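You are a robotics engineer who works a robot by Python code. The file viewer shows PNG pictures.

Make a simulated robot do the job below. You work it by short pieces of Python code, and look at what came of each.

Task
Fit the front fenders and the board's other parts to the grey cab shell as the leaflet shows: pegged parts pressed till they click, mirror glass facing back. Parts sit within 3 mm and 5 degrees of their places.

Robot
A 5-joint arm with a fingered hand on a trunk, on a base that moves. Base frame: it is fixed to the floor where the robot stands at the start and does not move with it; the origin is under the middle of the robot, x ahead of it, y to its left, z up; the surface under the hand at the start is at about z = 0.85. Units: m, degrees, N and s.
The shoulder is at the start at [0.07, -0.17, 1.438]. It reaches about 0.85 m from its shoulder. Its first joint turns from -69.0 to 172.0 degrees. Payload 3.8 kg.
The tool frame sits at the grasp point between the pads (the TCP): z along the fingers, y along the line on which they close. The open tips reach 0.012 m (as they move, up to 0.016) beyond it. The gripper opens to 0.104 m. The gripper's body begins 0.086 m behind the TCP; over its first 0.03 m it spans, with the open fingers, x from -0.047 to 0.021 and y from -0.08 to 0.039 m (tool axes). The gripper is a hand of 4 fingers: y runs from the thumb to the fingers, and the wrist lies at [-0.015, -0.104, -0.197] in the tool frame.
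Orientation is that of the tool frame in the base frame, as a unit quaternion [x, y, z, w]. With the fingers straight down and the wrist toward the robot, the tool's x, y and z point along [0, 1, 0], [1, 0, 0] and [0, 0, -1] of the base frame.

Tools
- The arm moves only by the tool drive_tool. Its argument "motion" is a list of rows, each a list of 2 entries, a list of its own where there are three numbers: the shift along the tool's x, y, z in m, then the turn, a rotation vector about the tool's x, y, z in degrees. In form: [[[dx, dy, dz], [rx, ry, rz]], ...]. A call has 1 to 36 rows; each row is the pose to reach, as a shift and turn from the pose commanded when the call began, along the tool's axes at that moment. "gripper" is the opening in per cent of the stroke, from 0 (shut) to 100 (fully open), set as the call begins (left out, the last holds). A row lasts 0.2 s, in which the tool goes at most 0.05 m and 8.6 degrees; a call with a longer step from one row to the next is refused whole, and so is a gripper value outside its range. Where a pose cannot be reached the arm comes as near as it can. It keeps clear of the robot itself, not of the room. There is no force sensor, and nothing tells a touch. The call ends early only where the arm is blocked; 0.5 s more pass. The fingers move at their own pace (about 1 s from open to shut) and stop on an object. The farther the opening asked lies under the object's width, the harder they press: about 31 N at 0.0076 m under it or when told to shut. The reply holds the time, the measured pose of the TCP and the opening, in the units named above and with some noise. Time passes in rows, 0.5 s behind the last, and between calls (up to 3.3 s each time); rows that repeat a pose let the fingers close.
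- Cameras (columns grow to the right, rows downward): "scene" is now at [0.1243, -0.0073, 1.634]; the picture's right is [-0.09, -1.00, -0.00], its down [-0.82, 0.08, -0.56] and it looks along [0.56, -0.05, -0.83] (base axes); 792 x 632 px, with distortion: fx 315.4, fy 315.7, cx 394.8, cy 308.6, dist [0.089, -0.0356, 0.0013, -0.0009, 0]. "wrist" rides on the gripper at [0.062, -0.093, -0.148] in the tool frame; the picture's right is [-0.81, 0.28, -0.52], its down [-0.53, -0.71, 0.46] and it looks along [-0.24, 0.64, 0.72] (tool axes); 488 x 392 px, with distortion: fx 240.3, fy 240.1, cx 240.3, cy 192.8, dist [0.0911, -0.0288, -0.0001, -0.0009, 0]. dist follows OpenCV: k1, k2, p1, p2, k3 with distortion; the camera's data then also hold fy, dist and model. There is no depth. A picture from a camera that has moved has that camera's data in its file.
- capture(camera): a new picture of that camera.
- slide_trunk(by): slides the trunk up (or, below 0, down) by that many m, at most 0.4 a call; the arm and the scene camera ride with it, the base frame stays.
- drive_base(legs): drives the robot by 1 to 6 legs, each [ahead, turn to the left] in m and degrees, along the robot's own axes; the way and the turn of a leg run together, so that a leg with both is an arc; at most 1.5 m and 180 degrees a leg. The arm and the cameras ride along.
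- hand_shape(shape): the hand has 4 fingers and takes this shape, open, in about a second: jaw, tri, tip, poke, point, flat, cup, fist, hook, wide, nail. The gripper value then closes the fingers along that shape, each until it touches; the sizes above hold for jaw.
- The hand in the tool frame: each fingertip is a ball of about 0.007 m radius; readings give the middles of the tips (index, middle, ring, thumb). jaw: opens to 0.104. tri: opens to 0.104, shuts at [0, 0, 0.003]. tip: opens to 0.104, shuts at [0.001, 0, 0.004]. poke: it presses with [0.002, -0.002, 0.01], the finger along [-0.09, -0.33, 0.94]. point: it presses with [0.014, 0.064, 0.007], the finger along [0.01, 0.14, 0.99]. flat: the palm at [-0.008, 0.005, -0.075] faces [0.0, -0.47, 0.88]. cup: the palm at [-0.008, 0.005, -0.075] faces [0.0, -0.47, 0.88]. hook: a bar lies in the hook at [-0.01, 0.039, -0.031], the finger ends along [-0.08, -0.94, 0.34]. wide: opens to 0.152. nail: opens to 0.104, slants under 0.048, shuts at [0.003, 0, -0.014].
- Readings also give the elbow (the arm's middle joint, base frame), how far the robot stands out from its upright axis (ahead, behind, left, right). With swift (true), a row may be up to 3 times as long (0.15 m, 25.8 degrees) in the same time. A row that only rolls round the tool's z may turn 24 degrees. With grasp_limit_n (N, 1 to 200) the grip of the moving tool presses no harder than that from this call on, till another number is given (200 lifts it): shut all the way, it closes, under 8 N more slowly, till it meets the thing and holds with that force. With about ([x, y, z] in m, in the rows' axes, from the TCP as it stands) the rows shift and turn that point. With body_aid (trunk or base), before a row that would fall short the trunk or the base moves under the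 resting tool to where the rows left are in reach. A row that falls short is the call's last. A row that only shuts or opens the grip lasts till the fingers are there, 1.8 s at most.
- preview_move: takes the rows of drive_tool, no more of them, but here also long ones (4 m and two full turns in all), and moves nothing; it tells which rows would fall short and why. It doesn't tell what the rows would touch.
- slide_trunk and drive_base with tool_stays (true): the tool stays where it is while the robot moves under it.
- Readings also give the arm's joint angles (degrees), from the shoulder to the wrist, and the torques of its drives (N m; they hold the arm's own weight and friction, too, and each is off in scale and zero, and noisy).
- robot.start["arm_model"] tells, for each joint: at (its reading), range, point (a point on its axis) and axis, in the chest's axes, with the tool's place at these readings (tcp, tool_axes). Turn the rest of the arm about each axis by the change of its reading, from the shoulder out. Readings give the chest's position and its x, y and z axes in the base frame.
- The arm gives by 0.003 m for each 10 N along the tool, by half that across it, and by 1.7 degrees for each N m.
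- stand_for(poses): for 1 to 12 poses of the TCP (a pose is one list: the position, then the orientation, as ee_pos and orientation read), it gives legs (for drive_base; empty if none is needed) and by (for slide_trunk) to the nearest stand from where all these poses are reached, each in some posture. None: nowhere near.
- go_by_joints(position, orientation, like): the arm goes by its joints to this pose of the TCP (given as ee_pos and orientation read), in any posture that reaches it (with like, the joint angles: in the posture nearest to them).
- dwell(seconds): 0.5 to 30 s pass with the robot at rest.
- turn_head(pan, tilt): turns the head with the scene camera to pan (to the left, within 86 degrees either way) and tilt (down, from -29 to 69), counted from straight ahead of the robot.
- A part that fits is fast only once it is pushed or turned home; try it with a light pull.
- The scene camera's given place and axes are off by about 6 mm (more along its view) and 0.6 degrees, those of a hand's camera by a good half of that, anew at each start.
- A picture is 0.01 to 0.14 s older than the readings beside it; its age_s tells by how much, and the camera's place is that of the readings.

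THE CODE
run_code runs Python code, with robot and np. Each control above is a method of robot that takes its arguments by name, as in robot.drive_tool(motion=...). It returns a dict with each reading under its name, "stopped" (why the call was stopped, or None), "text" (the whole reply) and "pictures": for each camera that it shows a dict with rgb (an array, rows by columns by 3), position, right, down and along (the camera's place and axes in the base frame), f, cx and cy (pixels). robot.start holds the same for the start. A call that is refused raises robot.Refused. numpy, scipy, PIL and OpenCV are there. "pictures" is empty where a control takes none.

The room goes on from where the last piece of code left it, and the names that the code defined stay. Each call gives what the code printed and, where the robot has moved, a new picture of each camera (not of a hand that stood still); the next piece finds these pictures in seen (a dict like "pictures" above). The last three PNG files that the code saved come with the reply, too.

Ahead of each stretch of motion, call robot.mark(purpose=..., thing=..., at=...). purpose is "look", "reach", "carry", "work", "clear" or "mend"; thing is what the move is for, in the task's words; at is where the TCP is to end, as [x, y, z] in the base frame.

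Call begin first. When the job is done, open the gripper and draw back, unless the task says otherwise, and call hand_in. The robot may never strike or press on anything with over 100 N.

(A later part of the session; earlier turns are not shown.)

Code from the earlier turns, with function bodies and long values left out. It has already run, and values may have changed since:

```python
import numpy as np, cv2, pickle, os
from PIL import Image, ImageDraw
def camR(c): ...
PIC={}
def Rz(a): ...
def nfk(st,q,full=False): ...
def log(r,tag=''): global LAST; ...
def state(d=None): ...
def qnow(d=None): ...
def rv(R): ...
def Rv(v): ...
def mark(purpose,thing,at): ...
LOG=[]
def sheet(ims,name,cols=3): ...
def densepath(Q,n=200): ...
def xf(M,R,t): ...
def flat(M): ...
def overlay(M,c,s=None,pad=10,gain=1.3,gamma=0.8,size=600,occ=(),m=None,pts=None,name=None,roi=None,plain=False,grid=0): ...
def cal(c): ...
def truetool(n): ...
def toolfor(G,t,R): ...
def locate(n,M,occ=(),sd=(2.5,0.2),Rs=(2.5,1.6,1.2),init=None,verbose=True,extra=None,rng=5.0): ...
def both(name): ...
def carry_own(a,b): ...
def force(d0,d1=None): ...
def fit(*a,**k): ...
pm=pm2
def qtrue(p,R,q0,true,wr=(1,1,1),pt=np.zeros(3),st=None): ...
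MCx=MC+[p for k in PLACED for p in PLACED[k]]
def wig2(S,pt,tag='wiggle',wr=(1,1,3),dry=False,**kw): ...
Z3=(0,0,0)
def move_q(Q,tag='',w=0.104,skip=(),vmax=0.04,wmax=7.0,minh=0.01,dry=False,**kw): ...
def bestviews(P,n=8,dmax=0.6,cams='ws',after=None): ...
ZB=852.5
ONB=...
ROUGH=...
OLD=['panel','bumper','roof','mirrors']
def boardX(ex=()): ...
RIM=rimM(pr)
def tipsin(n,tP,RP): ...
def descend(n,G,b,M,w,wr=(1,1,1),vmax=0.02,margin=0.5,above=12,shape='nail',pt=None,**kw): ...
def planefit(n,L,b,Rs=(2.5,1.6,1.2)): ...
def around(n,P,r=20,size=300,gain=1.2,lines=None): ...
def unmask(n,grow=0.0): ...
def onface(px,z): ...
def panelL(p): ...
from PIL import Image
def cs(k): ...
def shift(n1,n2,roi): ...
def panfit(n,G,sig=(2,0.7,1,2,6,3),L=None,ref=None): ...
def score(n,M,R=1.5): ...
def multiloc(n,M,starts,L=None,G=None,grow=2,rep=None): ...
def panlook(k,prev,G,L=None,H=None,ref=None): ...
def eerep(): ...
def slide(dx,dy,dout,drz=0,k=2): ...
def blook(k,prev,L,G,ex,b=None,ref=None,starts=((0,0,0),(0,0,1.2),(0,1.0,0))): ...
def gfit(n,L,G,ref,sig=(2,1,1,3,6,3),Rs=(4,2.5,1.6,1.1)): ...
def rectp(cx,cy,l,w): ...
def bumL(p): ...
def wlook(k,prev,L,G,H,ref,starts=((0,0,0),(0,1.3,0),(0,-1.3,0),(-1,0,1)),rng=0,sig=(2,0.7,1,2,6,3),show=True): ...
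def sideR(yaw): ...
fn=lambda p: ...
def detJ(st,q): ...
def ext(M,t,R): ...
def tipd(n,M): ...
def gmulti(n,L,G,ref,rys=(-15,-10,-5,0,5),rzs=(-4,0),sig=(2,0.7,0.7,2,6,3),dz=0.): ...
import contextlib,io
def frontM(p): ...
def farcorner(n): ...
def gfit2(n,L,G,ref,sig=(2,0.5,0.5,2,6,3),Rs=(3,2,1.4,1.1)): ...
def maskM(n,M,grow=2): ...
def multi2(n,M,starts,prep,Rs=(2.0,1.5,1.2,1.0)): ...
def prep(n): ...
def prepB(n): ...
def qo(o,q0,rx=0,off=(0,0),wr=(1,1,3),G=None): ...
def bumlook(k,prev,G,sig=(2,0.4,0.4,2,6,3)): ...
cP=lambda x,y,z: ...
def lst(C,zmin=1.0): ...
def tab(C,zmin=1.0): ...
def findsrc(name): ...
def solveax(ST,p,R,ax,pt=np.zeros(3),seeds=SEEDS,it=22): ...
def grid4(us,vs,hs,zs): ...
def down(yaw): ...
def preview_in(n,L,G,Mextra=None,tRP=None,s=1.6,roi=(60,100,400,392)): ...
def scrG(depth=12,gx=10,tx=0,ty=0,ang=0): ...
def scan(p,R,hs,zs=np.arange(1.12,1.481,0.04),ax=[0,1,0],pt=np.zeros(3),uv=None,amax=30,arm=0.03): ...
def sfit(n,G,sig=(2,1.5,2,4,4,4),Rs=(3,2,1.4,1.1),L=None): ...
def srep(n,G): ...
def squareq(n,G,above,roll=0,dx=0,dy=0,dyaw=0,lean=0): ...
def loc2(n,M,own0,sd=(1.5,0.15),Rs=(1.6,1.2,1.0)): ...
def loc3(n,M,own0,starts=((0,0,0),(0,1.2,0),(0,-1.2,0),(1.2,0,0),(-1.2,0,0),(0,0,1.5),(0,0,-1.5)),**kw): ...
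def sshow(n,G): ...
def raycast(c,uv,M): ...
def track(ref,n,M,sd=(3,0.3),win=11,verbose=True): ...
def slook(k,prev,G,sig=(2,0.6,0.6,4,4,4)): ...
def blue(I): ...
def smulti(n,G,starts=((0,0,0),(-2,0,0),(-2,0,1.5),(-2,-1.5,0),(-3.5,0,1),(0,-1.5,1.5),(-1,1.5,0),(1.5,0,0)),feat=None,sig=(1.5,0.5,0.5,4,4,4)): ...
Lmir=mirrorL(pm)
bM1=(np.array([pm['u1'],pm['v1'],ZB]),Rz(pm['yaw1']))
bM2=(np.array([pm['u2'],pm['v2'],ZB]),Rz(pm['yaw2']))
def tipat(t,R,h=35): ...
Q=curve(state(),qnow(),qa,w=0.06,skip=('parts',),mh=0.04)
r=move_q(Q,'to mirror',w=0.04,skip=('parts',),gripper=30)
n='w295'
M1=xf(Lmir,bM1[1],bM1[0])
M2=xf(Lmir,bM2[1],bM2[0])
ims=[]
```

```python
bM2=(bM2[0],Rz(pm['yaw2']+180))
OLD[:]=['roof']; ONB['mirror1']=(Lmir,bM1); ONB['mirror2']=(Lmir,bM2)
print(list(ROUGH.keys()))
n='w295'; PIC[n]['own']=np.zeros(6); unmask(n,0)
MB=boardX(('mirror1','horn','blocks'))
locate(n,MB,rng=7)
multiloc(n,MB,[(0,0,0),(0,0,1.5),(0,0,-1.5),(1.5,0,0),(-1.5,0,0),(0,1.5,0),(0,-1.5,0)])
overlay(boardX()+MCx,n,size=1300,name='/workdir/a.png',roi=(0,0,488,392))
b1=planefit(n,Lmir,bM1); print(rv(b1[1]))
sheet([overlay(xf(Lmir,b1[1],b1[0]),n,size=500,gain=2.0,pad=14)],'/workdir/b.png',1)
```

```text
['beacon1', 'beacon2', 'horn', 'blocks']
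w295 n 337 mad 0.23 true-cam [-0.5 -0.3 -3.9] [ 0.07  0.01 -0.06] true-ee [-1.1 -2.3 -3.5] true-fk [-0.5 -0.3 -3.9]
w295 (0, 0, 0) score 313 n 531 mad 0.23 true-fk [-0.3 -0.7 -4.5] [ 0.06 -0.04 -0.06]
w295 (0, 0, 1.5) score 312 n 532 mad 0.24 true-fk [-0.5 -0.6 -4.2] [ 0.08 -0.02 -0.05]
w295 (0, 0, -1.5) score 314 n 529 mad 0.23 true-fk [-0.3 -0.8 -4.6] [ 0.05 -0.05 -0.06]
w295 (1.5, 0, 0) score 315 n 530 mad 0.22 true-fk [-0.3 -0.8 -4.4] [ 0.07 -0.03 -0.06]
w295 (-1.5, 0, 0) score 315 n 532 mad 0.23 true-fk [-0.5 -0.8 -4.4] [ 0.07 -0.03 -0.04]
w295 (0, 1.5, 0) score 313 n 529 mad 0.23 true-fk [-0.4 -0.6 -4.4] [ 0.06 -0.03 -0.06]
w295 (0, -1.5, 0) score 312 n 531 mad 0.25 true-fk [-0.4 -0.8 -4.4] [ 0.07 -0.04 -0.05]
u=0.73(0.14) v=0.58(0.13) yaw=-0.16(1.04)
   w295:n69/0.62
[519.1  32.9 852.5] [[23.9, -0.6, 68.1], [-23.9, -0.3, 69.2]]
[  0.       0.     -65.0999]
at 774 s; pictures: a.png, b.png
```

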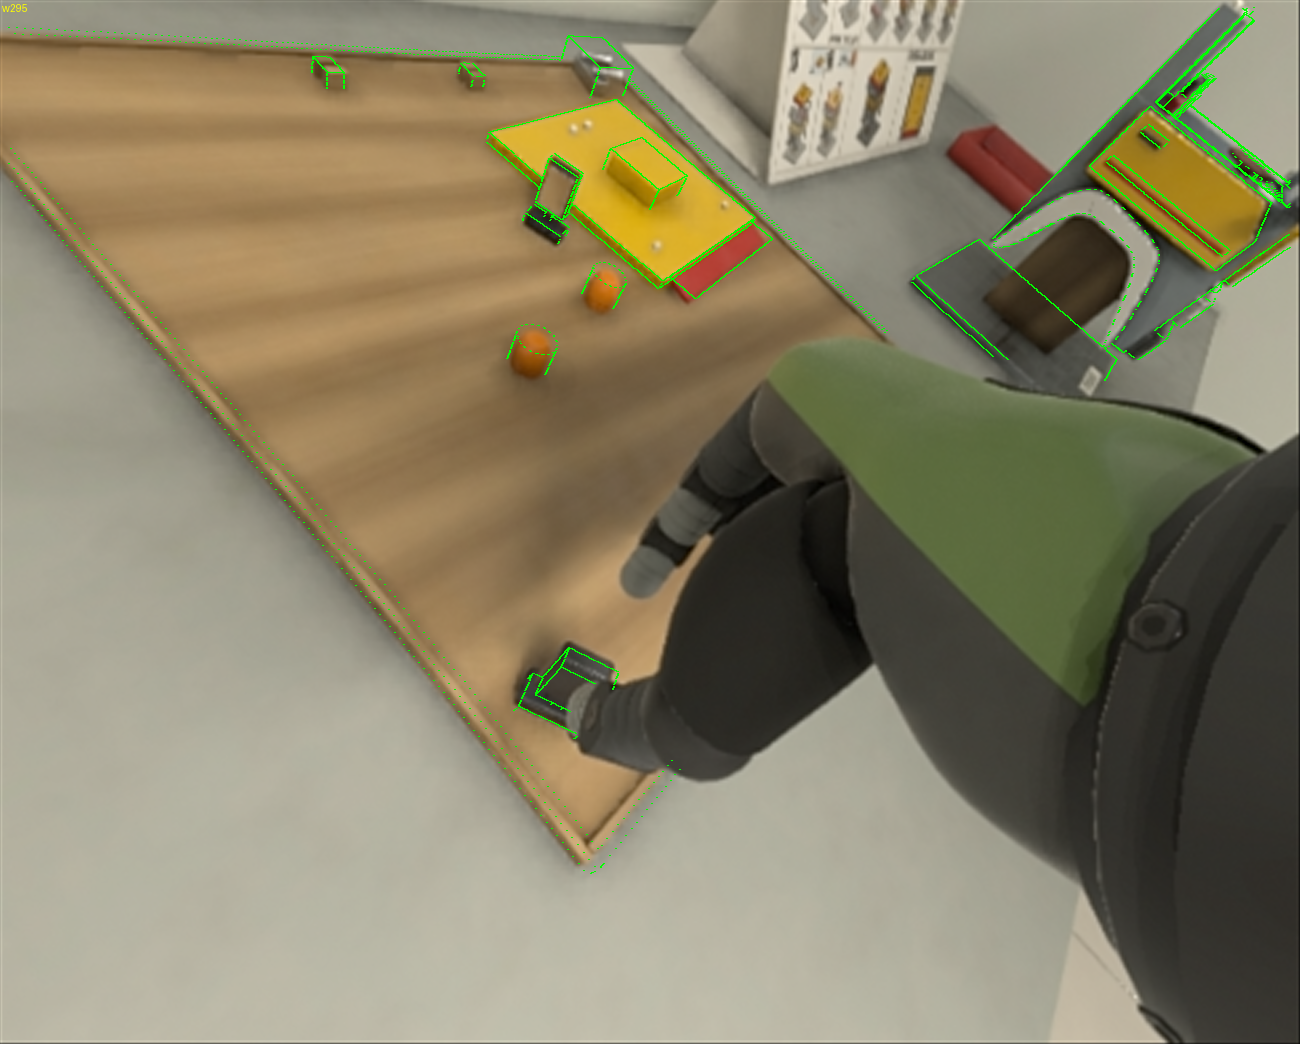

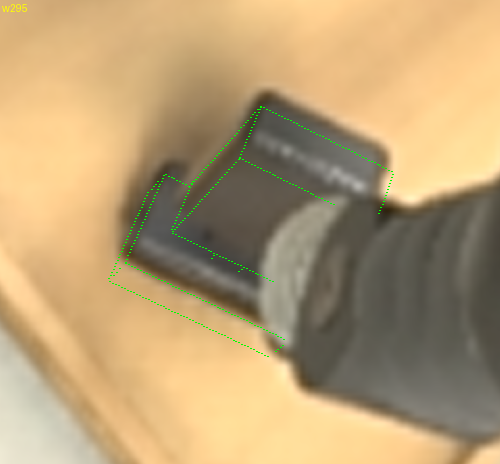

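```python
print(findsrc('fit')); print(findsrc('cbox')); print(findsrc('box')); print(findsrc('decal'))
for b in (bM1,bM2): print(bestviews(b[0]+[0,0,25],22))
```

```text
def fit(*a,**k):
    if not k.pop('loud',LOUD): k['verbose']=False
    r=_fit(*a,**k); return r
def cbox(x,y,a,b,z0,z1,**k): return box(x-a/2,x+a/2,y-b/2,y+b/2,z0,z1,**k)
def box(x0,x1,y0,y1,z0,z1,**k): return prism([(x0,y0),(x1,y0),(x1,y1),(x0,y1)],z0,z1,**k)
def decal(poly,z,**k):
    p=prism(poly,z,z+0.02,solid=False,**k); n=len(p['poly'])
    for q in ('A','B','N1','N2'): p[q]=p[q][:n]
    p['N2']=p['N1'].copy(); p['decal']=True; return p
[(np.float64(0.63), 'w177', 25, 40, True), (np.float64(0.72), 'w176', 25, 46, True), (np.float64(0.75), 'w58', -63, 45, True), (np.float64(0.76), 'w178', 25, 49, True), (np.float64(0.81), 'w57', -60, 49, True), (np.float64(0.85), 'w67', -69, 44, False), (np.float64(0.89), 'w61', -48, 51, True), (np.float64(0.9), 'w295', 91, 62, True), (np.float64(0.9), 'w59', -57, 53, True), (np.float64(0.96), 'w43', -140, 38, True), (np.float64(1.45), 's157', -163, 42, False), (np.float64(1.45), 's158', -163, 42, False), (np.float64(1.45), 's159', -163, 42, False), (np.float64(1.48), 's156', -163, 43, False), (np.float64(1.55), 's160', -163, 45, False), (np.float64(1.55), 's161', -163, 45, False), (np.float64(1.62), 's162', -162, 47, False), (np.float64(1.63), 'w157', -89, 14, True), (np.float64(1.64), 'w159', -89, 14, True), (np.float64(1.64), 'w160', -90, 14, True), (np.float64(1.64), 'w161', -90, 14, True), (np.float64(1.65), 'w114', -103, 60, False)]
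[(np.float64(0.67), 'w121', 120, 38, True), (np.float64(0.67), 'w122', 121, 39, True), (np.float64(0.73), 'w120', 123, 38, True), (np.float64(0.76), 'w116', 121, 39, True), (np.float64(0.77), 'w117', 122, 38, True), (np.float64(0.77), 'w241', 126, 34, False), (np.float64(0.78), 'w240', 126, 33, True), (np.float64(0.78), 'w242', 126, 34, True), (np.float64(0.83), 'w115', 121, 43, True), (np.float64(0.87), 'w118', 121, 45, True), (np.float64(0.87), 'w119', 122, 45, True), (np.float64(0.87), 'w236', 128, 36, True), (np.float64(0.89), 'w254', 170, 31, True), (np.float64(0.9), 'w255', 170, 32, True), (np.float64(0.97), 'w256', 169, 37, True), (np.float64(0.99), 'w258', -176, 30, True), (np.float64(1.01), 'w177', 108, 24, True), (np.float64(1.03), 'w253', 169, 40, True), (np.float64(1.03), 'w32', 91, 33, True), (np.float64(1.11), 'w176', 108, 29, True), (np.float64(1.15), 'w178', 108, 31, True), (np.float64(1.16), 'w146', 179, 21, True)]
at 774 s; pictures: none, as the robot has not moved
```

```python
print(findsrc('_fit') or findsrc('fit'))
V1=['w177','w176','w178','w295']; V2=['w121','w116','w240','w254','w258','w177','w32','w3']
ims=[overlay(xf(Lmir,bM1[1],bM1[0]),k,size=330,gain=2.0,pad=6) for k in V1+['w58','w43']]+[overlay(xf(Lmir,bM2[1],bM2[0]),k,size=330,gain=2.0,pad=6) for k in V2[:6]]
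sheet(ims,'/workdir/a.png',6)
```

```text
(fn, p0, sig, views, Rs=(3, 2, 1.5, 1.2), occ=(), feat=None, silonly=False, extra=None, own=None, verbose=True, thr=3.0, step=1.5)
at 774 s; pictures: a.png
```

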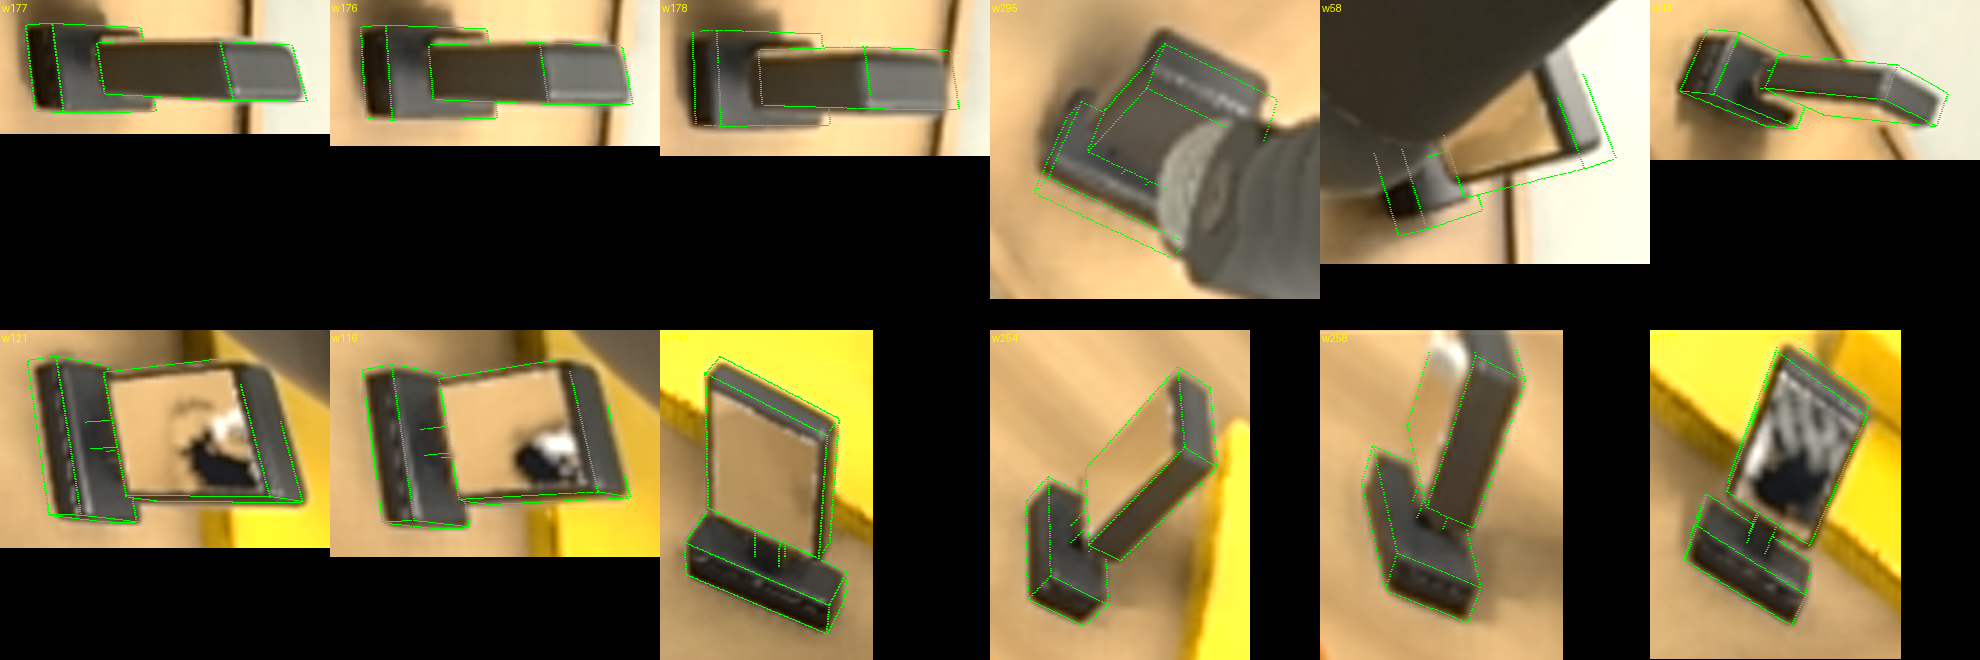

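```python
print(findsrc('loc3')); print(findsrc('multi2')); print(findsrc('score'))
n='w295'; MB=boardX(('horn','blocks','beacon1','beacon2'))
def locbest(n,M,starts,sd=(3,0.6),Rs=(3,2,1.5,1.2,1.0),top=4):
    o0=PIC[n]['own'].copy(); res=[]
    for d in starts:
        PIC[n]['own']=o0.copy(); PIC[n]['own'][:3]+=camR(PIC[n]).T@np.array(d,float); i0=PIC[n]['own'].copy()
        fit(lambda p:M,{}, {},[n],Rs=Rs,own=np.array([sd[0]]*3+[sd[1]]*3),verbose=False); PIC[n]['own']=i0+fit.own[0]
        s=score(n,M); p,R=truetool(n); pf,Rf=nfk(state(PIC[n]['read']),qnow(PIC[n]['read'])); res.append((s,PIC[n]['own'].copy(),d,((p-pf)*1000).round(1),rv(R@Rf.T).round(2)))
    res.sort(key=lambda x:-x[0][0])
    for s,o,d,a,b in res[:top]: print(n,d,'score %.0f n %d mad %.2f'%s,'true-fk',a,b)
    PIC[n]['own']=res[0][1]
locbest(n,MB+MCx,[(0,0,0),(0,2,0),(0,2,2),(-1,2,1),(0,3,3),(0,1,-1),(0,4,2)])
overlay(boardX()+MCx,n,size=1300,name='/workdir/a.png',roi=(0,0,488,392))
```

```text
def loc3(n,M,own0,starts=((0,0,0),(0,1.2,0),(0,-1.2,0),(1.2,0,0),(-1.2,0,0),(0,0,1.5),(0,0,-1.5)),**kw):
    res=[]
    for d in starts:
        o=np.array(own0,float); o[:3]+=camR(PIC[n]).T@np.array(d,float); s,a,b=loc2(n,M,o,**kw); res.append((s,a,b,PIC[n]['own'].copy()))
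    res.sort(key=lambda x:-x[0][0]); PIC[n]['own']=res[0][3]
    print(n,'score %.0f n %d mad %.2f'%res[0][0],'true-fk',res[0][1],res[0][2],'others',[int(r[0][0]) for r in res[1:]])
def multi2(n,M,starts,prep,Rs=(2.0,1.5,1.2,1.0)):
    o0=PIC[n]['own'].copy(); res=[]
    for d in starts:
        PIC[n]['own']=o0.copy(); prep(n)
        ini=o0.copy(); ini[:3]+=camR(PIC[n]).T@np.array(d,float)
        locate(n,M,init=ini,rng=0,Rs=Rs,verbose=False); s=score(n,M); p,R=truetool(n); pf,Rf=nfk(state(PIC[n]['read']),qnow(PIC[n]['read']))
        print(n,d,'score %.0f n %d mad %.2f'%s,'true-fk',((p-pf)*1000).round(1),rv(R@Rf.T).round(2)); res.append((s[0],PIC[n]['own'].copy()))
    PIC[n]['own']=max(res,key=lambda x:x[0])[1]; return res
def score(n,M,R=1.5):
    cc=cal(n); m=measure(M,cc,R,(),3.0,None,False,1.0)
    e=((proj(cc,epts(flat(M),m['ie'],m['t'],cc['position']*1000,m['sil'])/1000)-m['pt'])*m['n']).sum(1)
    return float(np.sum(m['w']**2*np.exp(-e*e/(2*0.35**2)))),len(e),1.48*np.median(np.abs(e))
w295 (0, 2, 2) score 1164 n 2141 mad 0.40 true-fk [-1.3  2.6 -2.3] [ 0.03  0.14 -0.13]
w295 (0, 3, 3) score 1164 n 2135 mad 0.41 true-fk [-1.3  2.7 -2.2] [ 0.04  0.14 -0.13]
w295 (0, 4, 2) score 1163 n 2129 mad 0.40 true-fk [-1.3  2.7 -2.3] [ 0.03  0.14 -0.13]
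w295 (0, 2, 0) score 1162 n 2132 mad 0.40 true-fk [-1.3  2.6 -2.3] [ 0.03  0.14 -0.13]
at 774 s; pictures: a.png
```

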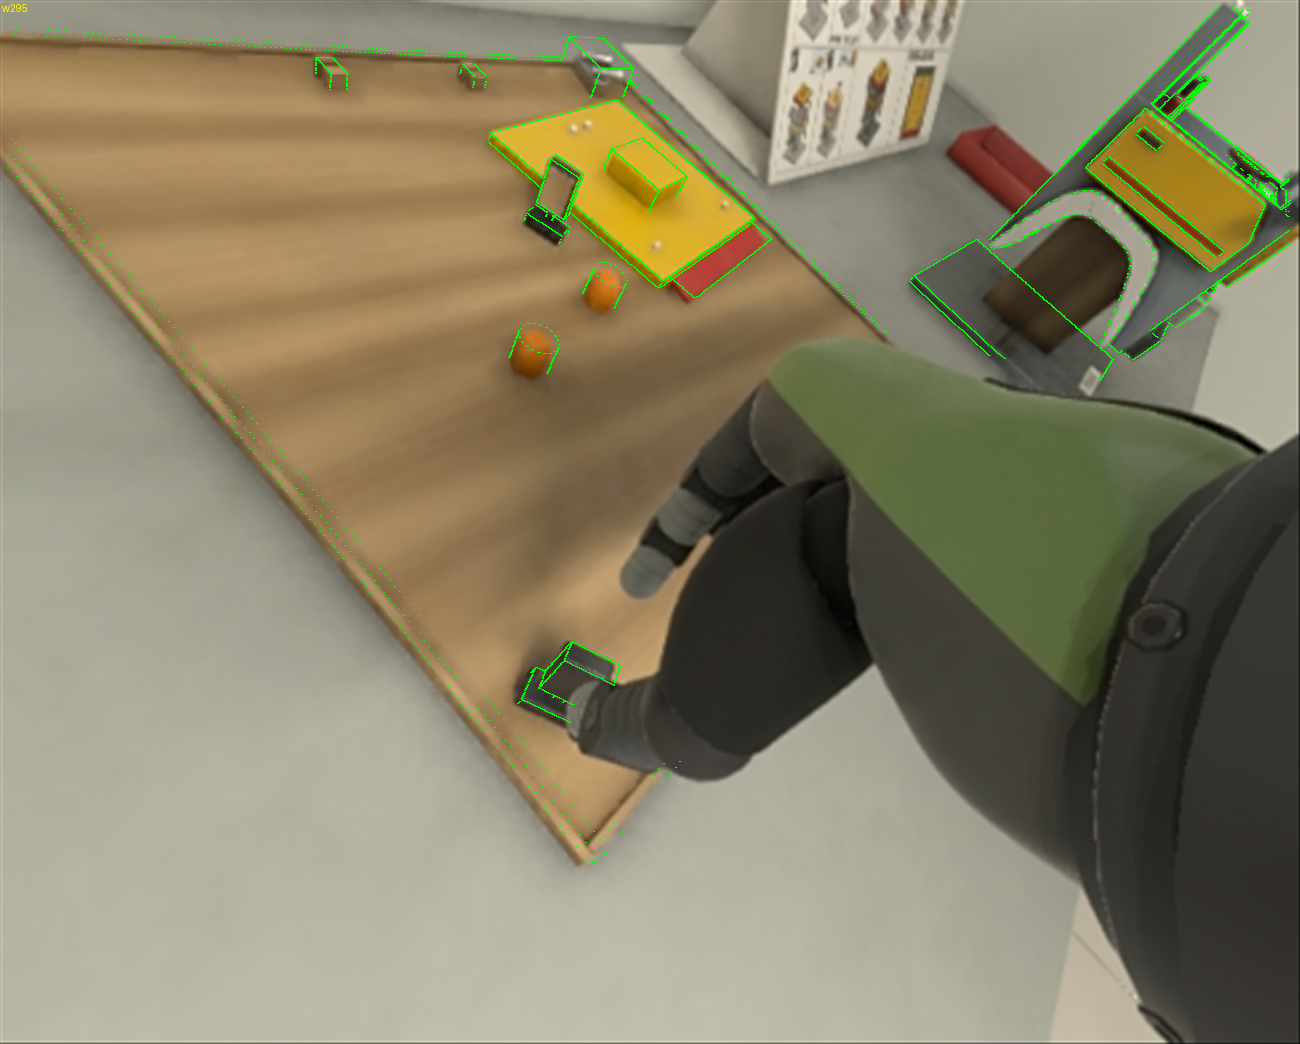

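```python
b1=planefit(n,Lmir,bM1,Rs=(2,1.5,1.2,1.0)); print(rv(b1[1]))
sheet([overlay(xf(Lmir,b1[1],b1[0]),n,size=500,gain=2.0,pad=14)],'/workdir/b.png',1)
print(findsrc('log'))
```

```text
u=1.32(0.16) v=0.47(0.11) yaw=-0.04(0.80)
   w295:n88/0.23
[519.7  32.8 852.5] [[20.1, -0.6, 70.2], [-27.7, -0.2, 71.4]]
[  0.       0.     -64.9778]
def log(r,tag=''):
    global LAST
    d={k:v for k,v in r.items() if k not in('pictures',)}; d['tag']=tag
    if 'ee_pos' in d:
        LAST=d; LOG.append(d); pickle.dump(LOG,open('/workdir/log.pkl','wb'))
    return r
at 774 s; pictures: b.png
```

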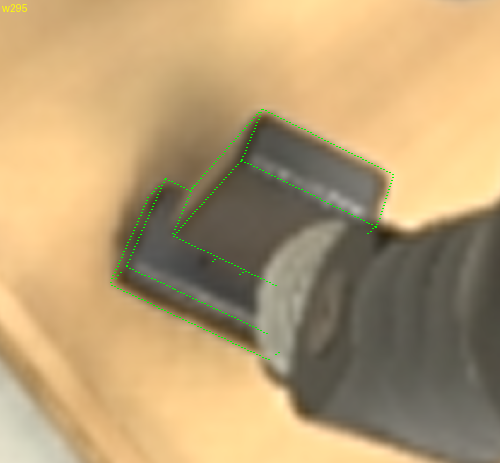

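```python
last=None
for d in LOG:
    if d.get('shape') in('tip',) and d['gripper_width']<0.03:
        f=np.array(d['fingertips'])*1000; row=(round(d['gripper_width']*1000),d['tag'])
        if row!=last: print(d['t'],row,f[0].round(1),f[3].round(1),'mid',((f[0]+f[3])/2).round(1),'diff',(f[0]-f[3]).round(1))
        last=row
```

```text
38.7 (14, 'grip') [ 2.1 14.7  4.5] [  0.3 -17.4   3.4] mid [ 1.2 -1.3  4. ] diff [ 1.8 32.1  1.1]
40.1 (14, 'lift seat2') [ 0.7 13.1  3.8] [  0.3 -17.5   3.3] mid [ 0.5 -2.2  3.6] diff [ 0.4 30.6  0.5]
42.5 (14, 'trunk') [ 0.7 13.1  3.8] [  0.3 -17.5   3.3] mid [ 0.5 -2.2  3.6] diff [ 0.4 30.6  0.5]
47.1 (14, 'carry') [ 0.2 13.7  4.1] [  0.8 -15.    3.2] mid [ 0.5 -0.6  3.6] diff [-0.6 28.7  0.9]
52.1 (14, 'base') [ 0.2 13.7  4.1] [  0.8 -15.    3.2] mid [ 0.5 -0.6  3.6] diff [-0.6 28.7  0.9]
53.5 (14, 'head') [ 0.2 13.7  4.1] [  0.8 -15.    3.2] mid [ 0.5 -0.6  3.6] diff [-0.6 28.7  0.9]
55.3 (14, 'down') [ 0.2 13.7  4.1] [  0.8 -15.    3.2] mid [ 0.5 -0.6  3.6] diff [-0.6 28.7  0.9]
56.2 (14, 'aim') [ 0.2 13.7  4.1] [  0.8 -15.    3.2] mid [ 0.5 -0.6  3.6] diff [-0.6 28.7  0.9]
59.2 (13, 'press') [-0.5 13.3  4.4] [  0.8 -15.    3.2] mid [ 0.2 -0.9  3.8] diff [-1.3 28.3  1.2]
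60.0 (11, 'press') [-0.5 13.3  4.4] [ -0.8 -13.7   1.3] mid [-0.6 -0.2  2.8] diff [ 0.3 27.   3.1]
61.1 (11, 'pull') [ 0.1 14.7  3.6] [  0.7 -14.8   2.4] mid [ 0.4 -0.1  3. ] diff [-0.6 29.5  1.2]
61.9 (12, 'pull') [ 0.6 13.6  4.3] [  0.7 -14.8   2.4] mid [ 0.6 -0.6  3.4] diff [-0.1 28.4  1.9]
63.2 (14, 'aim') [ 0.2 13.6  4.4] [ -0.2 -15.1   2.8] mid [ 0.  -0.8  3.6] diff [ 0.4 28.7  1.6]
64.2 (11, 'press') [ 0.2 13.6  4.4] [ -0.2 -15.1   2.8] mid [ 0.  -0.8  3.6] diff [ 0.4 28.7  1.6]
65.0 (12, 'press') [ 1.4 11.9  3.8] [ -0.2 -15.1   2.8] mid [ 0.6 -1.6  3.3] diff [ 1.6 27.   1. ]
66.2 (14, 'unload') [-0.2 13.9  4.4] [ -0.1 -16.1   2.7] mid [-0.2 -1.1  3.6] diff [-0.1 30.   1.7]
67.1 (16, 'pull') [-0.2 14.9  3.6] [ -0.1 -18.4   3.6] mid [-0.2 -1.7  3.6] diff [-0.1 33.3  0. ]
84.7 (27, 'grip') [ 0.3 17.6  3.2] [  0.6 -16.2   2.2] mid [0.4 0.7 2.7] diff [-0.3 33.8  1. ]
86.4 (22, 'lift seat1') [ 1.4 19.   4. ] [ -0.4 -13.2   1.8] mid [0.5 2.9 2.9] diff [ 1.8 32.2  2.2]
89.0 (22, 'trunk') [ 1.4 19.   4. ] [ -0.4 -13.2   1.8] mid [0.5 2.9 2.9] diff [ 1.8 32.2  2.2]
92.8 (22, 'carry') [ 1.9 15.7  2.7] [ -0.8 -11.9   1.6] mid [0.5 1.9 2.2] diff [ 2.7 27.6  1.1]
99.6 (21, 'base') [ 1.2 18.3  4. ] [ -2.6 -11.6   1.4] mid [-0.7  3.4  2.7] diff [ 3.8 29.9  2.6]
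101.8 (21, 'down') [ 0.6 17.8  3.7] [ -0.3 -11.    1.3] mid [0.2 3.4 2.5] diff [ 0.9 28.8  2.4]
103.1 (21, 'aim') [-0.4 17.4  4.5] [ -1.8 -11.5   1.6] mid [-1.1  2.9  3. ] diff [ 1.4 28.9  2.9]
104.3 (21, 'down') [-0.4 17.4  4.5] [ -1.4 -11.8   1.7] mid [-0.9  2.8  3.1] diff [ 1.  29.2  2.8]
105.5 (20, 'press') [ 0.4 17.1  2.9] [ -1.9 -10.9   0.7] mid [-0.8  3.1  1.8] diff [ 2.3 28.   2.2]
106.8 (21, 'pull') [ 0.6 19.1  3.9] [ -0.9 -15.3   2.8] mid [-0.2  1.9  3.4] diff [ 1.5 34.4  1.1]
107.9 (21, 'press') [ 0.6 19.1  3.9] [ -2.9 -13.9   2.1] mid [-1.2  2.6  3. ] diff [ 3.5 33.   1.8]
109.1 (23, 'up') [ 0.  20.7  4.3] [ -3.4 -15.7   2.9] mid [-1.7  2.5  3.6] diff [ 3.4 36.4  1.4]
110.7 (24, 'out') [ 0.5 18.8  4.5] [ -0.8 -20.5   2. ] mid [-0.2 -0.8  3.2] diff [ 1.3 39.3  2.5]
117.2 (24, 'base') [ 0.5 18.8  4.5] [ -0.8 -20.5   2. ] mid [-0.2 -0.8  3.2] diff [ 1.3 39.3  2.5]
119.5 (24, 'trunk') [ 0.5 18.8  4.5] [ -0.8 -20.5   2. ] mid [-0.2 -0.8  3.2] diff [ 1.3 39.3  2.5]
126.4 (15, 'grip') [ 0.9 12.7  4.1] [  0.2 -17.6   1.8] mid [ 0.6 -2.5  3. ] diff [ 0.7 30.3  2.3]
127.9 (14, 'steps') [ 0.8 14.1  4.4] [  0.2 -17.6   1.8] mid [ 0.5 -1.8  3.1] diff [ 0.6 31.7  2.6]
129.6 (14, 'trunk') [ 1.2 12.8  4.3] [  1.1 -18.    1.9] mid [ 1.2 -2.6  3.1] diff [ 0.1 30.8  2.4]
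135.4 (14, 'carry dash') [ 1.2 12.8  4.3] [  0.4 -17.7   1.6] mid [ 0.8 -2.4  3. ] diff [ 0.8 30.5  2.7]
138.6 (14, 'base') [ 1.2 12.8  4.3] [  1.2 -17.2   2.8] mid [ 1.2 -2.2  3.6] diff [ 0.  30.   1.5]
139.2 (14, 'square') [ 1.2 12.8  4.3] [  1.2 -17.2   2.8] mid [ 1.2 -2.2  3.6] diff [ 0.  30.   1.5]
141.1 (14, 'trunk') [ 1.2 12.8  4.3] [  1.2 -17.2   2.8] mid [ 1.2 -2.2  3.6] diff [ 0.  30.   1.5]
142.4 (14, 'aim') [ 1.2 12.8  4.3] [  1.2 -17.2   2.8] mid [ 1.2 -2.2  3.6] diff [ 0.  30.   1.5]
143.2 (14, 'press') [ 1.2 12.8  4.3] [  1.2 -17.2   2.8] mid [ 1.2 -2.2  3.6] diff [ 0.  30.   1.5]
143.9 (14, 'unload') [ 1.2 12.8  4.3] [  0.4 -18.    1.8] mid [ 0.8 -2.6  3. ] diff [ 0.8 30.8  2.5]
145.4 (17, 'pull') [ 1.6 15.9  5. ] [ -0.2 -20.4   2.8] mid [ 0.7 -2.3  3.9] diff [ 1.8 36.3  2.2]
146.7 (27, 'grip') [-0.3 18.8  4.1] [  0.4 -21.2   3.6] mid [ 0.1 -1.2  3.9] diff [-0.7 40.   0.5]
148.3 (26, 'up') [ 0.5 19.3  4.5] [  0.4 -21.2   3.6] mid [ 0.4 -0.9  4. ] diff [ 0.1 40.5  0.9]
178.9 (28, 'steps') [-0.6 21.9  4.4] [  0.2 -21.6   3.3] mid [-0.2  0.1  3.8] diff [-0.8 43.5  1.1]
181.1 (29, 'trunk') [ 0.1 21.4  3.9] [  0.2 -21.6   3.3] mid [ 0.2 -0.1  3.6] diff [-0.1 43.   0.6]
183.2 (29, 'carry wheel') [ 0.1 21.4  3.9] [  0.2 -21.6   3.3] mid [ 0.2 -0.1  3.6] diff [-0.1 43.   0.6]
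187.2 (29, 'base') [ 0.1 21.4  3.9] [  0.2 -21.6   3.3] mid [ 0.2 -0.1  3.6] diff [-0.1 43.   0.6]
188.7 (30, 'trunk') [ 0.1 21.4  3.9] [  0.7 -21.1   2.9] mid [0.4 0.1 3.4] diff [-0.6 42.5  1. ]
190.2 (17, 'aim') [ 0.7 14.5  4.3] [ -0.3 -13.5   3. ] mid [0.2 0.5 3.6] diff [ 1.  28.   1.3]
193.7 (0, 'look in') [1.2 6.9 4.9] [-0.2 -5.2  3.4] mid [0.5 0.8 4.1] diff [ 1.4 12.1  1.5]
195.0 (0, 'base') [1.2 6.9 4.9] [-0.2 -5.2  3.4] mid [0.5 0.8 4.1] diff [ 1.4 12.1  1.5]
200.8 (30, 'grip') [ 0.2 22.4  3.5] [  0.1 -23.1   3.4] mid [ 0.2 -0.3  3.4] diff [ 0.1 45.5  0.1]
215.2 (29, 'base') [-0.1 22.7  4.4] [  0.2 -23.8   2.9] mid [ 0.  -0.5  3.6] diff [-0.3 46.5  1.5]
219.2 (29, 'turn wheel') [-0.1 22.7  4.4] [  0.2 -23.8   2.9] mid [ 0.  -0.5  3.6] diff [-0.3 46.5  1.5]
220.5 (29, 'trunk') [-0.1 22.7  4.4] [  0.2 -23.8   2.9] mid [ 0.  -0.5  3.6] diff [-0.3 46.5  1.5]
220.9 (29, 'steps') [-0.1 22.7  4.4] [  0.2 -23.8   2.9] mid [ 0.  -0.5  3.6] diff [-0.3 46.5  1.5]
221.4 (29, 'trunk') [-1.6 21.   3.5] [  0.2 -23.8   2.9] mid [-0.7 -1.4  3.2] diff [-1.8 44.8  0.6]
222.2 (29, 'steps') [ 0.4 20.1  3.9] [  0.2 -23.8   2.9] mid [ 0.3 -1.8  3.4] diff [ 0.2 43.9  1. ]
226.8 (28, 'trunk') [ 0.5 17.   3.2] [  0.7 -20.3   2.4] mid [ 0.6 -1.6  2.8] diff [-0.2 37.3  0.8]
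230.4 (8, 'dwell') [1.8 8.8 3.6] [  0.5 -11.6   2.4] mid [ 1.2 -1.4  3. ] diff [ 1.3 20.4  1.2]
231.5 (6, 'trunk') [0.9 6.6 3.4] [-0.6 -9.   1.7] mid [ 0.2 -1.2  2.6] diff [ 1.5 15.6  1.7]
235.5 (5, 'wheel out') [2.3 7.1 3.9] [  1.2 -10.7   2. ] mid [ 1.8 -1.8  3. ] diff [ 1.1 17.8  1.9]
237.4 (5, 'base') [2.3 7.1 3.9] [  1.2 -10.7   2. ] mid [ 1.8 -1.8  3. ] diff [ 1.1 17.8  1.9]
239.9 (3, 'trunk') [2.3 7.1 3.9] [ 1.6 -9.3  3.3] mid [ 2.  -1.1  3.6] diff [ 0.7 16.4  0.6]
241.5 (2, 'wheel down') [1.1 6.8 4.2] [ 1.2 -9.3  2.2] mid [ 1.2 -1.2  3.2] diff [-0.1 16.1  2. ]
264.7 (0, 'grip') [1.2 0.  3.4] [-1.6 -9.9  3.4] mid [-0.2 -5.   3.4] diff [2.8 9.9 0. ]
265.5 (0, 'shift') [1.2 0.  3.4] [-1.2 -9.3  3.9] mid [ 0.  -4.6  3.6] diff [ 2.4  9.3 -0.5]
266.3 (0, 'trunk') [1.2 0.  3.4] [ -1.7 -10.    3.3] mid [-0.2 -5.   3.4] diff [ 2.9 10.   0.1]
at 774 s; pictures: none, as the robot has not moved
```

```python
TM=np.array([0.6,-0.7,3.6])
def mirG(a,h=34.5):
    Rt=down(0)@Rv([0,a,0])@Rv([-2.5,0,1.5]); p=np.array([0,0,h])-Rt@TM; return -Rt.T@p,Rt.T
Gm=mirG(2.5); p,R=toolfor(Gm,*b1); tr=truetool('w295')
q2=qtrue(p,R,qnow(),tr,wr=(1,0.1,1),pt=TM/1000); print(q2.round(1),qtrue.err.round(2))
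Gm=mirG(2.5+qtrue.err[1])
ONB['mirror1']=(Lmir,b1)
r=descend('w295',Gm,b1,boardX(),22,shape='tip',pt=TM/1000,above=14,gripper=22)
both('296'); n='w296'; PIC[n]['own']=carry_own('w295',n); unmask(n,0)
locbest(n,boardX(('horn','blocks','beacon1','beacon2'))+MCx,[(0,0,0),(0,1.5,1),(0,-1.5,-1),(1,0,0)],sd=(1.5,0.3),Rs=(2,1.5,1.2,1.0))
b2=planefit(n,Lmir,b1,Rs=(2,1.5,1.2,1.0))
sheet([overlay(xf(Lmir,b2[1],b2[0]),n,size=600,gain=2.0,pad=20),overlay(xf(Lmir,b2[1],b2[0]),n,size=600,gain=2.0,pad=20,plain=True)],'/workdir/b.png',2)
```

```text
[ -14.5   29.5   93.3 -105.3  130. ] [ 0.09 -3.55  0.02]
left [ 0.19 -0.08  0.05]
room {'index': (8.4, 1.0), 'middle': (15.5, 1.0), 'thumb': (5.4, 0.83)} qm 7.0
[4] rows {'hand': 0.399, 'at': 0.0, 'arm': 0.07, 'self': 0.136, 'qm': 7.0} every row is in reach
t 775.1 stop None | st [ 0.0211  0.0196 63.094   1.462 ] q [ -14.4   29.9   94.9 -106.9  129.8] 
  tcp [0.5202 0.0343 0.9042] y [ 0.4027 -0.914   0.0484] z [ 0.0126 -0.0474 -0.9988] w 0.0216 tip
w296 (0, 0, 0) score 1110 n 2099 mad 0.44 true-fk [ 0.4 -0.1 -1.1] [-0.05 -0.09 -0.06]
w296 (0, 1.5, 1) score 1106 n 2092 mad 0.44 true-fk [ 0.4 -0.1 -1. ] [-0.05 -0.09 -0.06]
w296 (1, 0, 0) score 1106 n 2089 mad 0.44 true-fk [ 0.4 -0.1 -1.1] [-0.05 -0.09 -0.06]
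w296 (0, -1.5, -1) score 1104 n 2097 mad 0.45 true-fk [ 0.4 -0.2 -1.1] [-0.06 -0.09 -0.06]
u=0.10(0.10) v=-0.33(0.10) yaw=-0.39(0.89)
   w296:n94/0.40
[519.8  32.5 852.5] [[5.8, 3.1, 48.7], [-22.1, 2.1, 43.1]]
at 775 s; pictures: scene, wrist, b.png
```

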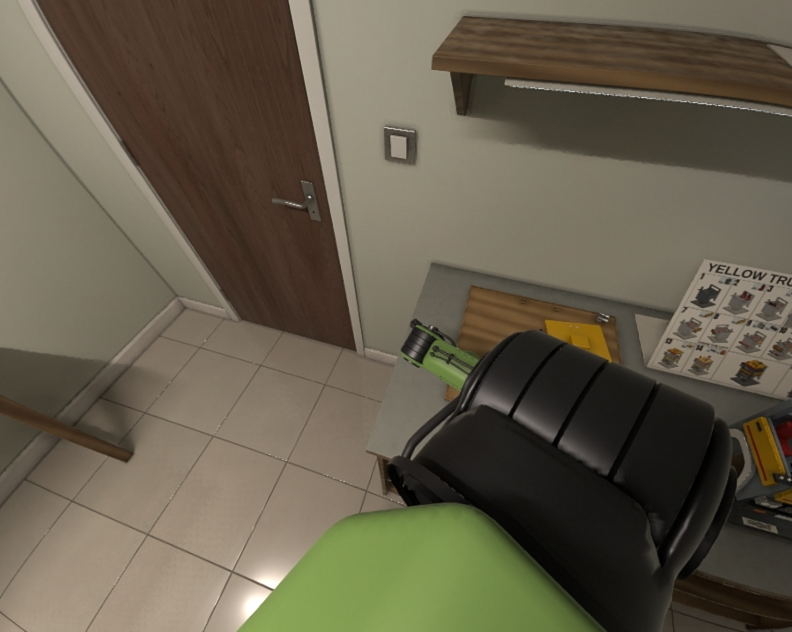

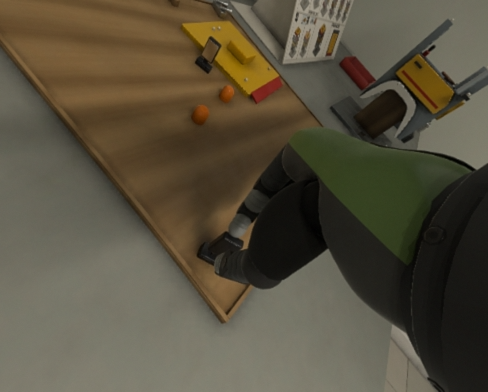

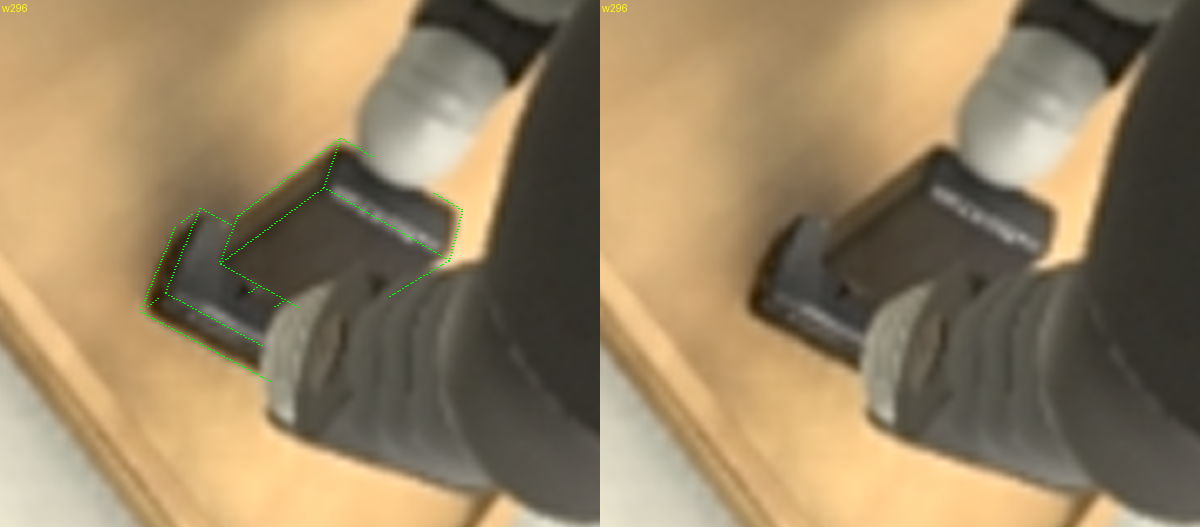

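```python
print(LAST['fingertips'],LAST['joint torques'],LOG[-2]['joint torques'],force(LOG[-2])); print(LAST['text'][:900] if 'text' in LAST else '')
print(findsrc('tipsin'))
st=state(); q0=np.array(qnow(LOG[-2])); 
for q in densepath([q0,q2],8):
    p,R=nfk(st,q); print(((p*1000+R@TM-b1[0])@b1[1]).round(1))
```

```text
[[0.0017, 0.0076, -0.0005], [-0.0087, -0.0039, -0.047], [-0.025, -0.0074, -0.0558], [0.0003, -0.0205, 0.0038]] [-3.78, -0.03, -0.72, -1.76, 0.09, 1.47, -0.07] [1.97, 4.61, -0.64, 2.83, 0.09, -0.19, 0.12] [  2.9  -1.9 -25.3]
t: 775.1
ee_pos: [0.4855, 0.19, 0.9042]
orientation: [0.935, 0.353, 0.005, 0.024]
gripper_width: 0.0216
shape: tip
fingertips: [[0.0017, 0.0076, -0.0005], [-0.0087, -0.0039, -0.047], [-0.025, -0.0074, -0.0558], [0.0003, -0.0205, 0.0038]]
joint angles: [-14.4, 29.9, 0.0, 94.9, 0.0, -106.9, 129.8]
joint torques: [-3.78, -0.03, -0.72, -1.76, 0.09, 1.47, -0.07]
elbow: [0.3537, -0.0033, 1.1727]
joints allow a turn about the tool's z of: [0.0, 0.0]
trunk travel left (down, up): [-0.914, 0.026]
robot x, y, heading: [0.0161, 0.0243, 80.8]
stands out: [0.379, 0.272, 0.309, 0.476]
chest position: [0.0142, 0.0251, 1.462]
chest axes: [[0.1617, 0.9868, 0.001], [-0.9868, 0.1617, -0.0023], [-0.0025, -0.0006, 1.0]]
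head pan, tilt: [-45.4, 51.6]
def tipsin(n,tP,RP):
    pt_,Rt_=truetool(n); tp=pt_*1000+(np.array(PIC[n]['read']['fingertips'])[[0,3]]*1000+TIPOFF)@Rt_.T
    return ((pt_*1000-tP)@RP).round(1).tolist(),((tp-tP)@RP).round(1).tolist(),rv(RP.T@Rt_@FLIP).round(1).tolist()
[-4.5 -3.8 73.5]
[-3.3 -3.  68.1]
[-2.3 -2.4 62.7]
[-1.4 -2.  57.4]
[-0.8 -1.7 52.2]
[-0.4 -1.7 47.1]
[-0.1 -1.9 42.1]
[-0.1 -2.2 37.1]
at 775 s; pictures: none, as the robot has not moved
```

```python
d_free=LOG[-2]; ex_=b1[1][:,0]
mark('mend','mirror',truetool('w296')[0]+[0,0,0.012])
r=wig2([(-ex_*1.5+[0,0,2.5],Z3),(-ex_*3+[0,0,5],Z3)],TM/1000,'unload',wr=(1,0.3,1)); print(LAST['fingertips'],force(d_free))
def mlook(k,prev,b,show=True):
    both(k); n='w'+k; PIC[n]['own']=carry_own(prev,n); unmask(n,0)
    locbest(n,boardX(('horn','blocks','beacon1','beacon2','mirror1'))+MCx,[(0,0,0),(0,1.5,1),(0,-1.5,-1)],sd=(1.5,0.3),Rs=(2,1.5,1.2,1.0),top=1)
    print('tips',tipsin(n,*b)[1])
    sheet([overlay(xf(Lmir,b[1],b[0]),n,size=600,gain=2.0,pad=20),overlay(xf(Lmir,b[1],b[0]),n,size=600,gain=2.0,pad=20,plain=True)],'/workdir/b.png',2); return n
mlook('297','w296',b2)
```

```text
planned turn [ 0.01 -0.05  0.  ] shift [-1.3  2.7  5. ]
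unload went [ 0.1 -1.1 -4.4] [0.14 0.42 0.03] w 0.0227 None
[[0.0006, 0.0193, 0.0038], [-0.0087, -0.0039, -0.047], [-0.025, -0.0074, -0.0558], [-0.0001, -0.0195, 0.0027]] [-0.3  0.5  2.1]
w297 (0, -1.5, -1) score 1129 n 2068 mad 0.41 true-fk [ 1.8  0.2 -3.5] [-0.12  0.21 -0.42]
tips [[19.0, 2.7, 38.1], [-19.8, 2.9, 37.6]]
at 777 s; pictures: scene, wrist, b.png
```

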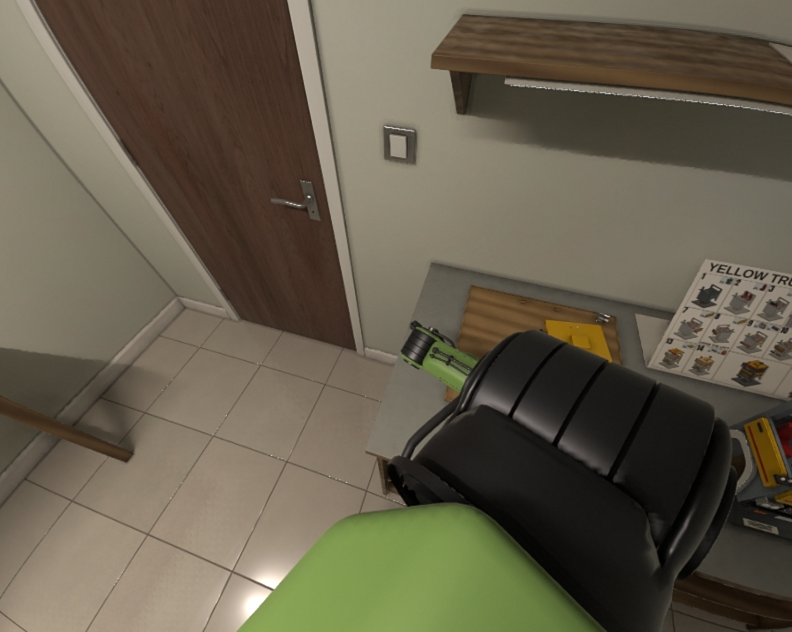

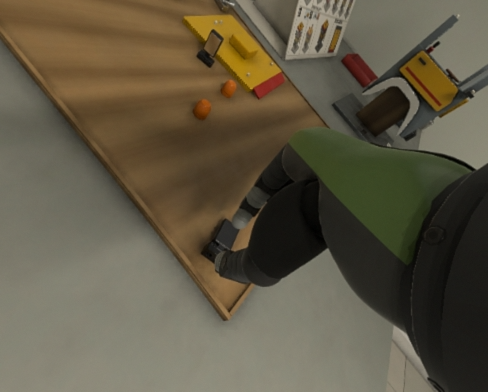

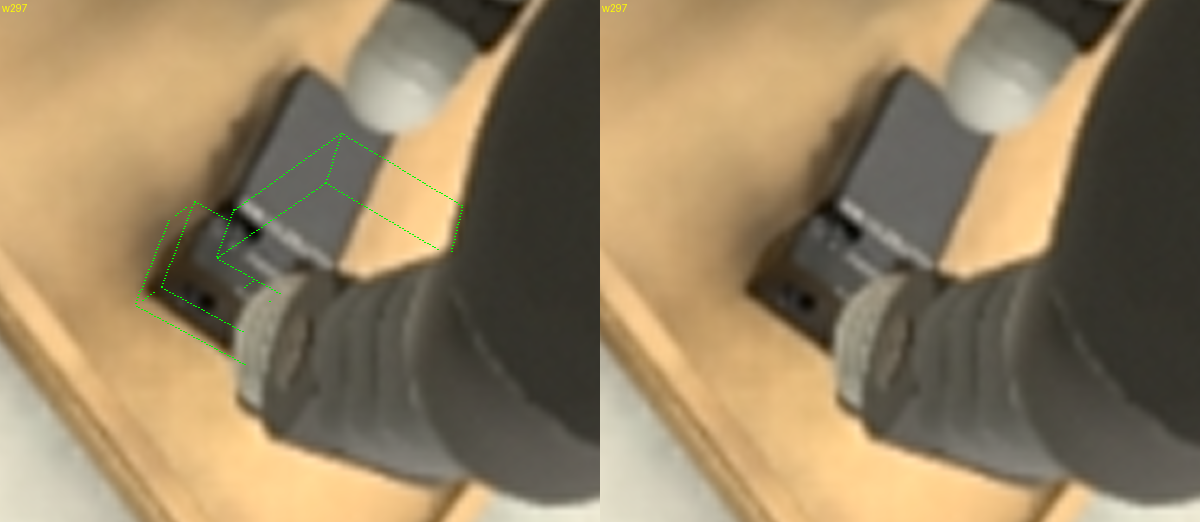

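```python
def lying(u,v,psi,th=4.86):
    R=Rz(psi)@Rv([0,90+th,0]); z=ZB-(R@np.array([6.65-0.2,0,7.8-0.2]))[2]; return np.array([u,v,z]),R
n='w297'; best=[]
for du in (0,-2,2):
  for dx in (4,7,10):
    for dp in (0,-8,8):
        t0=b2[0]+b2[1]@np.array([dx,du,0]); p0=dict(u=t0[0],v=t0[1],psi=-65+dp)
        with contextlib.redirect_stdout(io.StringIO()):
            p=fit(lambda p:xf(Lmir,*lying(p['u'],p['v'],p['psi'])[::-1]),p0,dict(u=3,v=3,psi=6),[n],Rs=(3,2,1.4,1.0))
        best.append((score(n,xf(Lmir,*lying(p['u'],p['v'],p['psi'])[::-1])),p))
best.sort(key=lambda x:-x[0][0])
for s,p in best[:4]: print(s,{k:round(v,1) for k,v in p.items()})
p=best[0][1]; bL=lying(p['u'],p['v'],p['psi']); print(tipsin(n,*bL)[1])
sheet([overlay(xf(Lmir,bL[1],bL[0]),n,size=600,gain=2.0,pad=20),overlay(xf(Lmir,bL[1],bL[0]),n,size=600,gain=2.0,pad=20,plain=True)],'/workdir/b.png',2)
print(state(),qnow())
```

```text
(40.662838415441755, 100, np.float64(0.4820771137515662)) {'u': 519.9, 'v': 26.8, 'psi': -70.8}
(39.33138198249475, 99, np.float64(0.4800930209526886)) {'u': 520.0, 'v': 26.8, 'psi': -69.9}
(35.51576967854334, 100, np.float64(0.7674112282674915)) {'u': 519.9, 'v': 28.5, 'psi': -71.8}
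(35.31354304276229, 100, np.float64(0.7512614102708637)) {'u': 519.9, 'v': 28.6, 'psi': -71.8}
[[-32.0, 6.3, 10.6], [-28.2, 2.8, -27.9]]
[ 0.0245  0.0186 63.094   1.4611] [ -14.5   29.5   94.6 -106.5  129.7]
at 777 s; pictures: b.png
```

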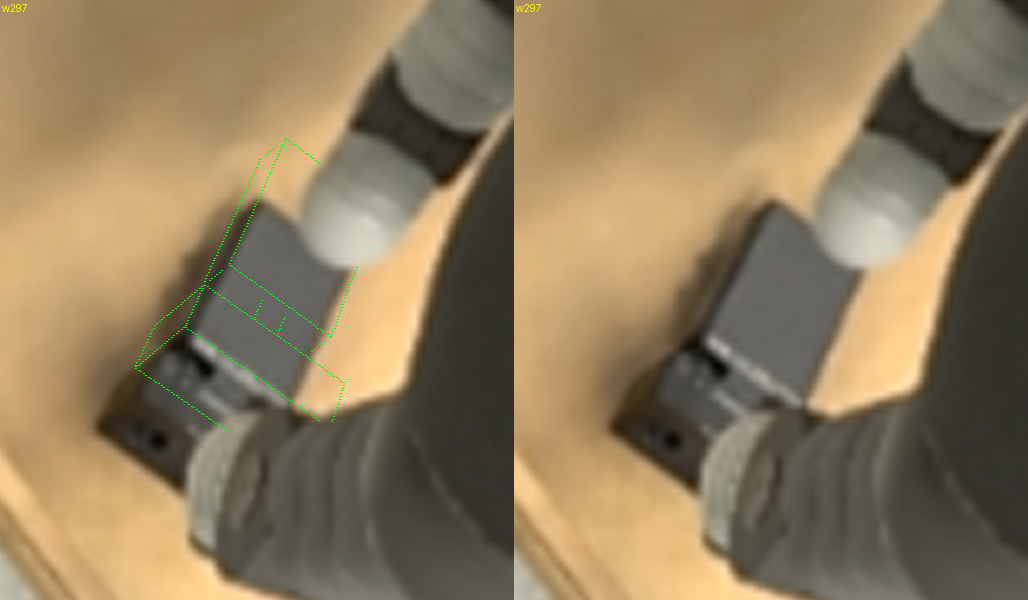

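```python
def lyfit(n,starts):
    best=[]
    for p0 in starts:
        with contextlib.redirect_stdout(io.StringIO()):
            p=fit(lambda p:xf(Lmir,*lying(p['u'],p['v'],p['psi'])[::-1]),p0,dict(u=3,v=3,psi=6),[n],Rs=(3,2,1.4,1.0))
        best.append((score(n,xf(Lmir,*lying(p['u'],p['v'],p['psi'])[::-1])),p))
    best.sort(key=lambda x:-x[0][0])
    for s,p in best[:3]: print(np.round(s,2),{k:round(v,1) for k,v in p.items()})
    p=best[0][1]; bL=lying(p['u'],p['v'],p['psi']); print(tipsin(n,*bL)[1])
    sheet([overlay(xf(Lmir,bL[1],bL[0]),n,size=600,gain=2.0,pad=20),overlay(xf(Lmir,bL[1],bL[0]),n,size=600,gain=2.0,pad=20,plain=True)],'/workdir/b.png',2); return bL,p
S_=[]
for du in (0,-2):
  for dx in (-4,-7,-10):
    for dp in (0,-6):
        t0=b2[0]+b2[1]@np.array([dx,du,0]); S_.append(dict(u=t0[0],v=t0[1],psi=-65+dp))
bL,pL_=lyfit('w297',S_)
print([ (flat([r_])[0].min(0).round(0),flat([r_])[0].max(0).round(0)) for r_ in RIM]); print([np.round(r_['poly'],0).tolist() for r_ in RIM][:4] if 'poly' in RIM[0] else '')
```

```text
[ 63.36 151.     0.36] {'u': 517.8, 'v': 38.4, 'psi': -73.3}
[ 63.34 152.     0.39] {'u': 517.8, 'v': 38.4, 'psi': -73.4}
[ 63.09 152.     0.39] {'u': 517.8, 'v': 38.4, 'psi': -73.6}
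[[-33.0, 5.6, 22.0], [-29.2, 0.4, -16.3]]
[(array([ 466., -381.,  848.]), array([ 886., -372.,  857.])), (array([471.,  47., 848.]), array([891.,  56., 857.])), (array([ 466., -372.,  848.]), array([475.,  52., 857.])), (array([ 882., -377.,  848.]), array([891.,  48., 857.])), (array([ 471., -377.,  848.]), array([886.,  52., 852.]))]
[[[-210.0, -216.0], [210.0, -216.0], [210.0, -212.0], [-210.0, -212.0]], [[-210.0, 212.0], [210.0, 212.0], [210.0, 216.0], [-210.0, 216.0]], [[-210.0, -212.0], [-206.0, -212.0], [-206.0, 212.0], [-210.0, 212.0]], [[206.0, -212.0], [210.0, -212.0], [210.0, 212.0], [206.0, 212.0]]]
at 777 s; pictures: b.png
```

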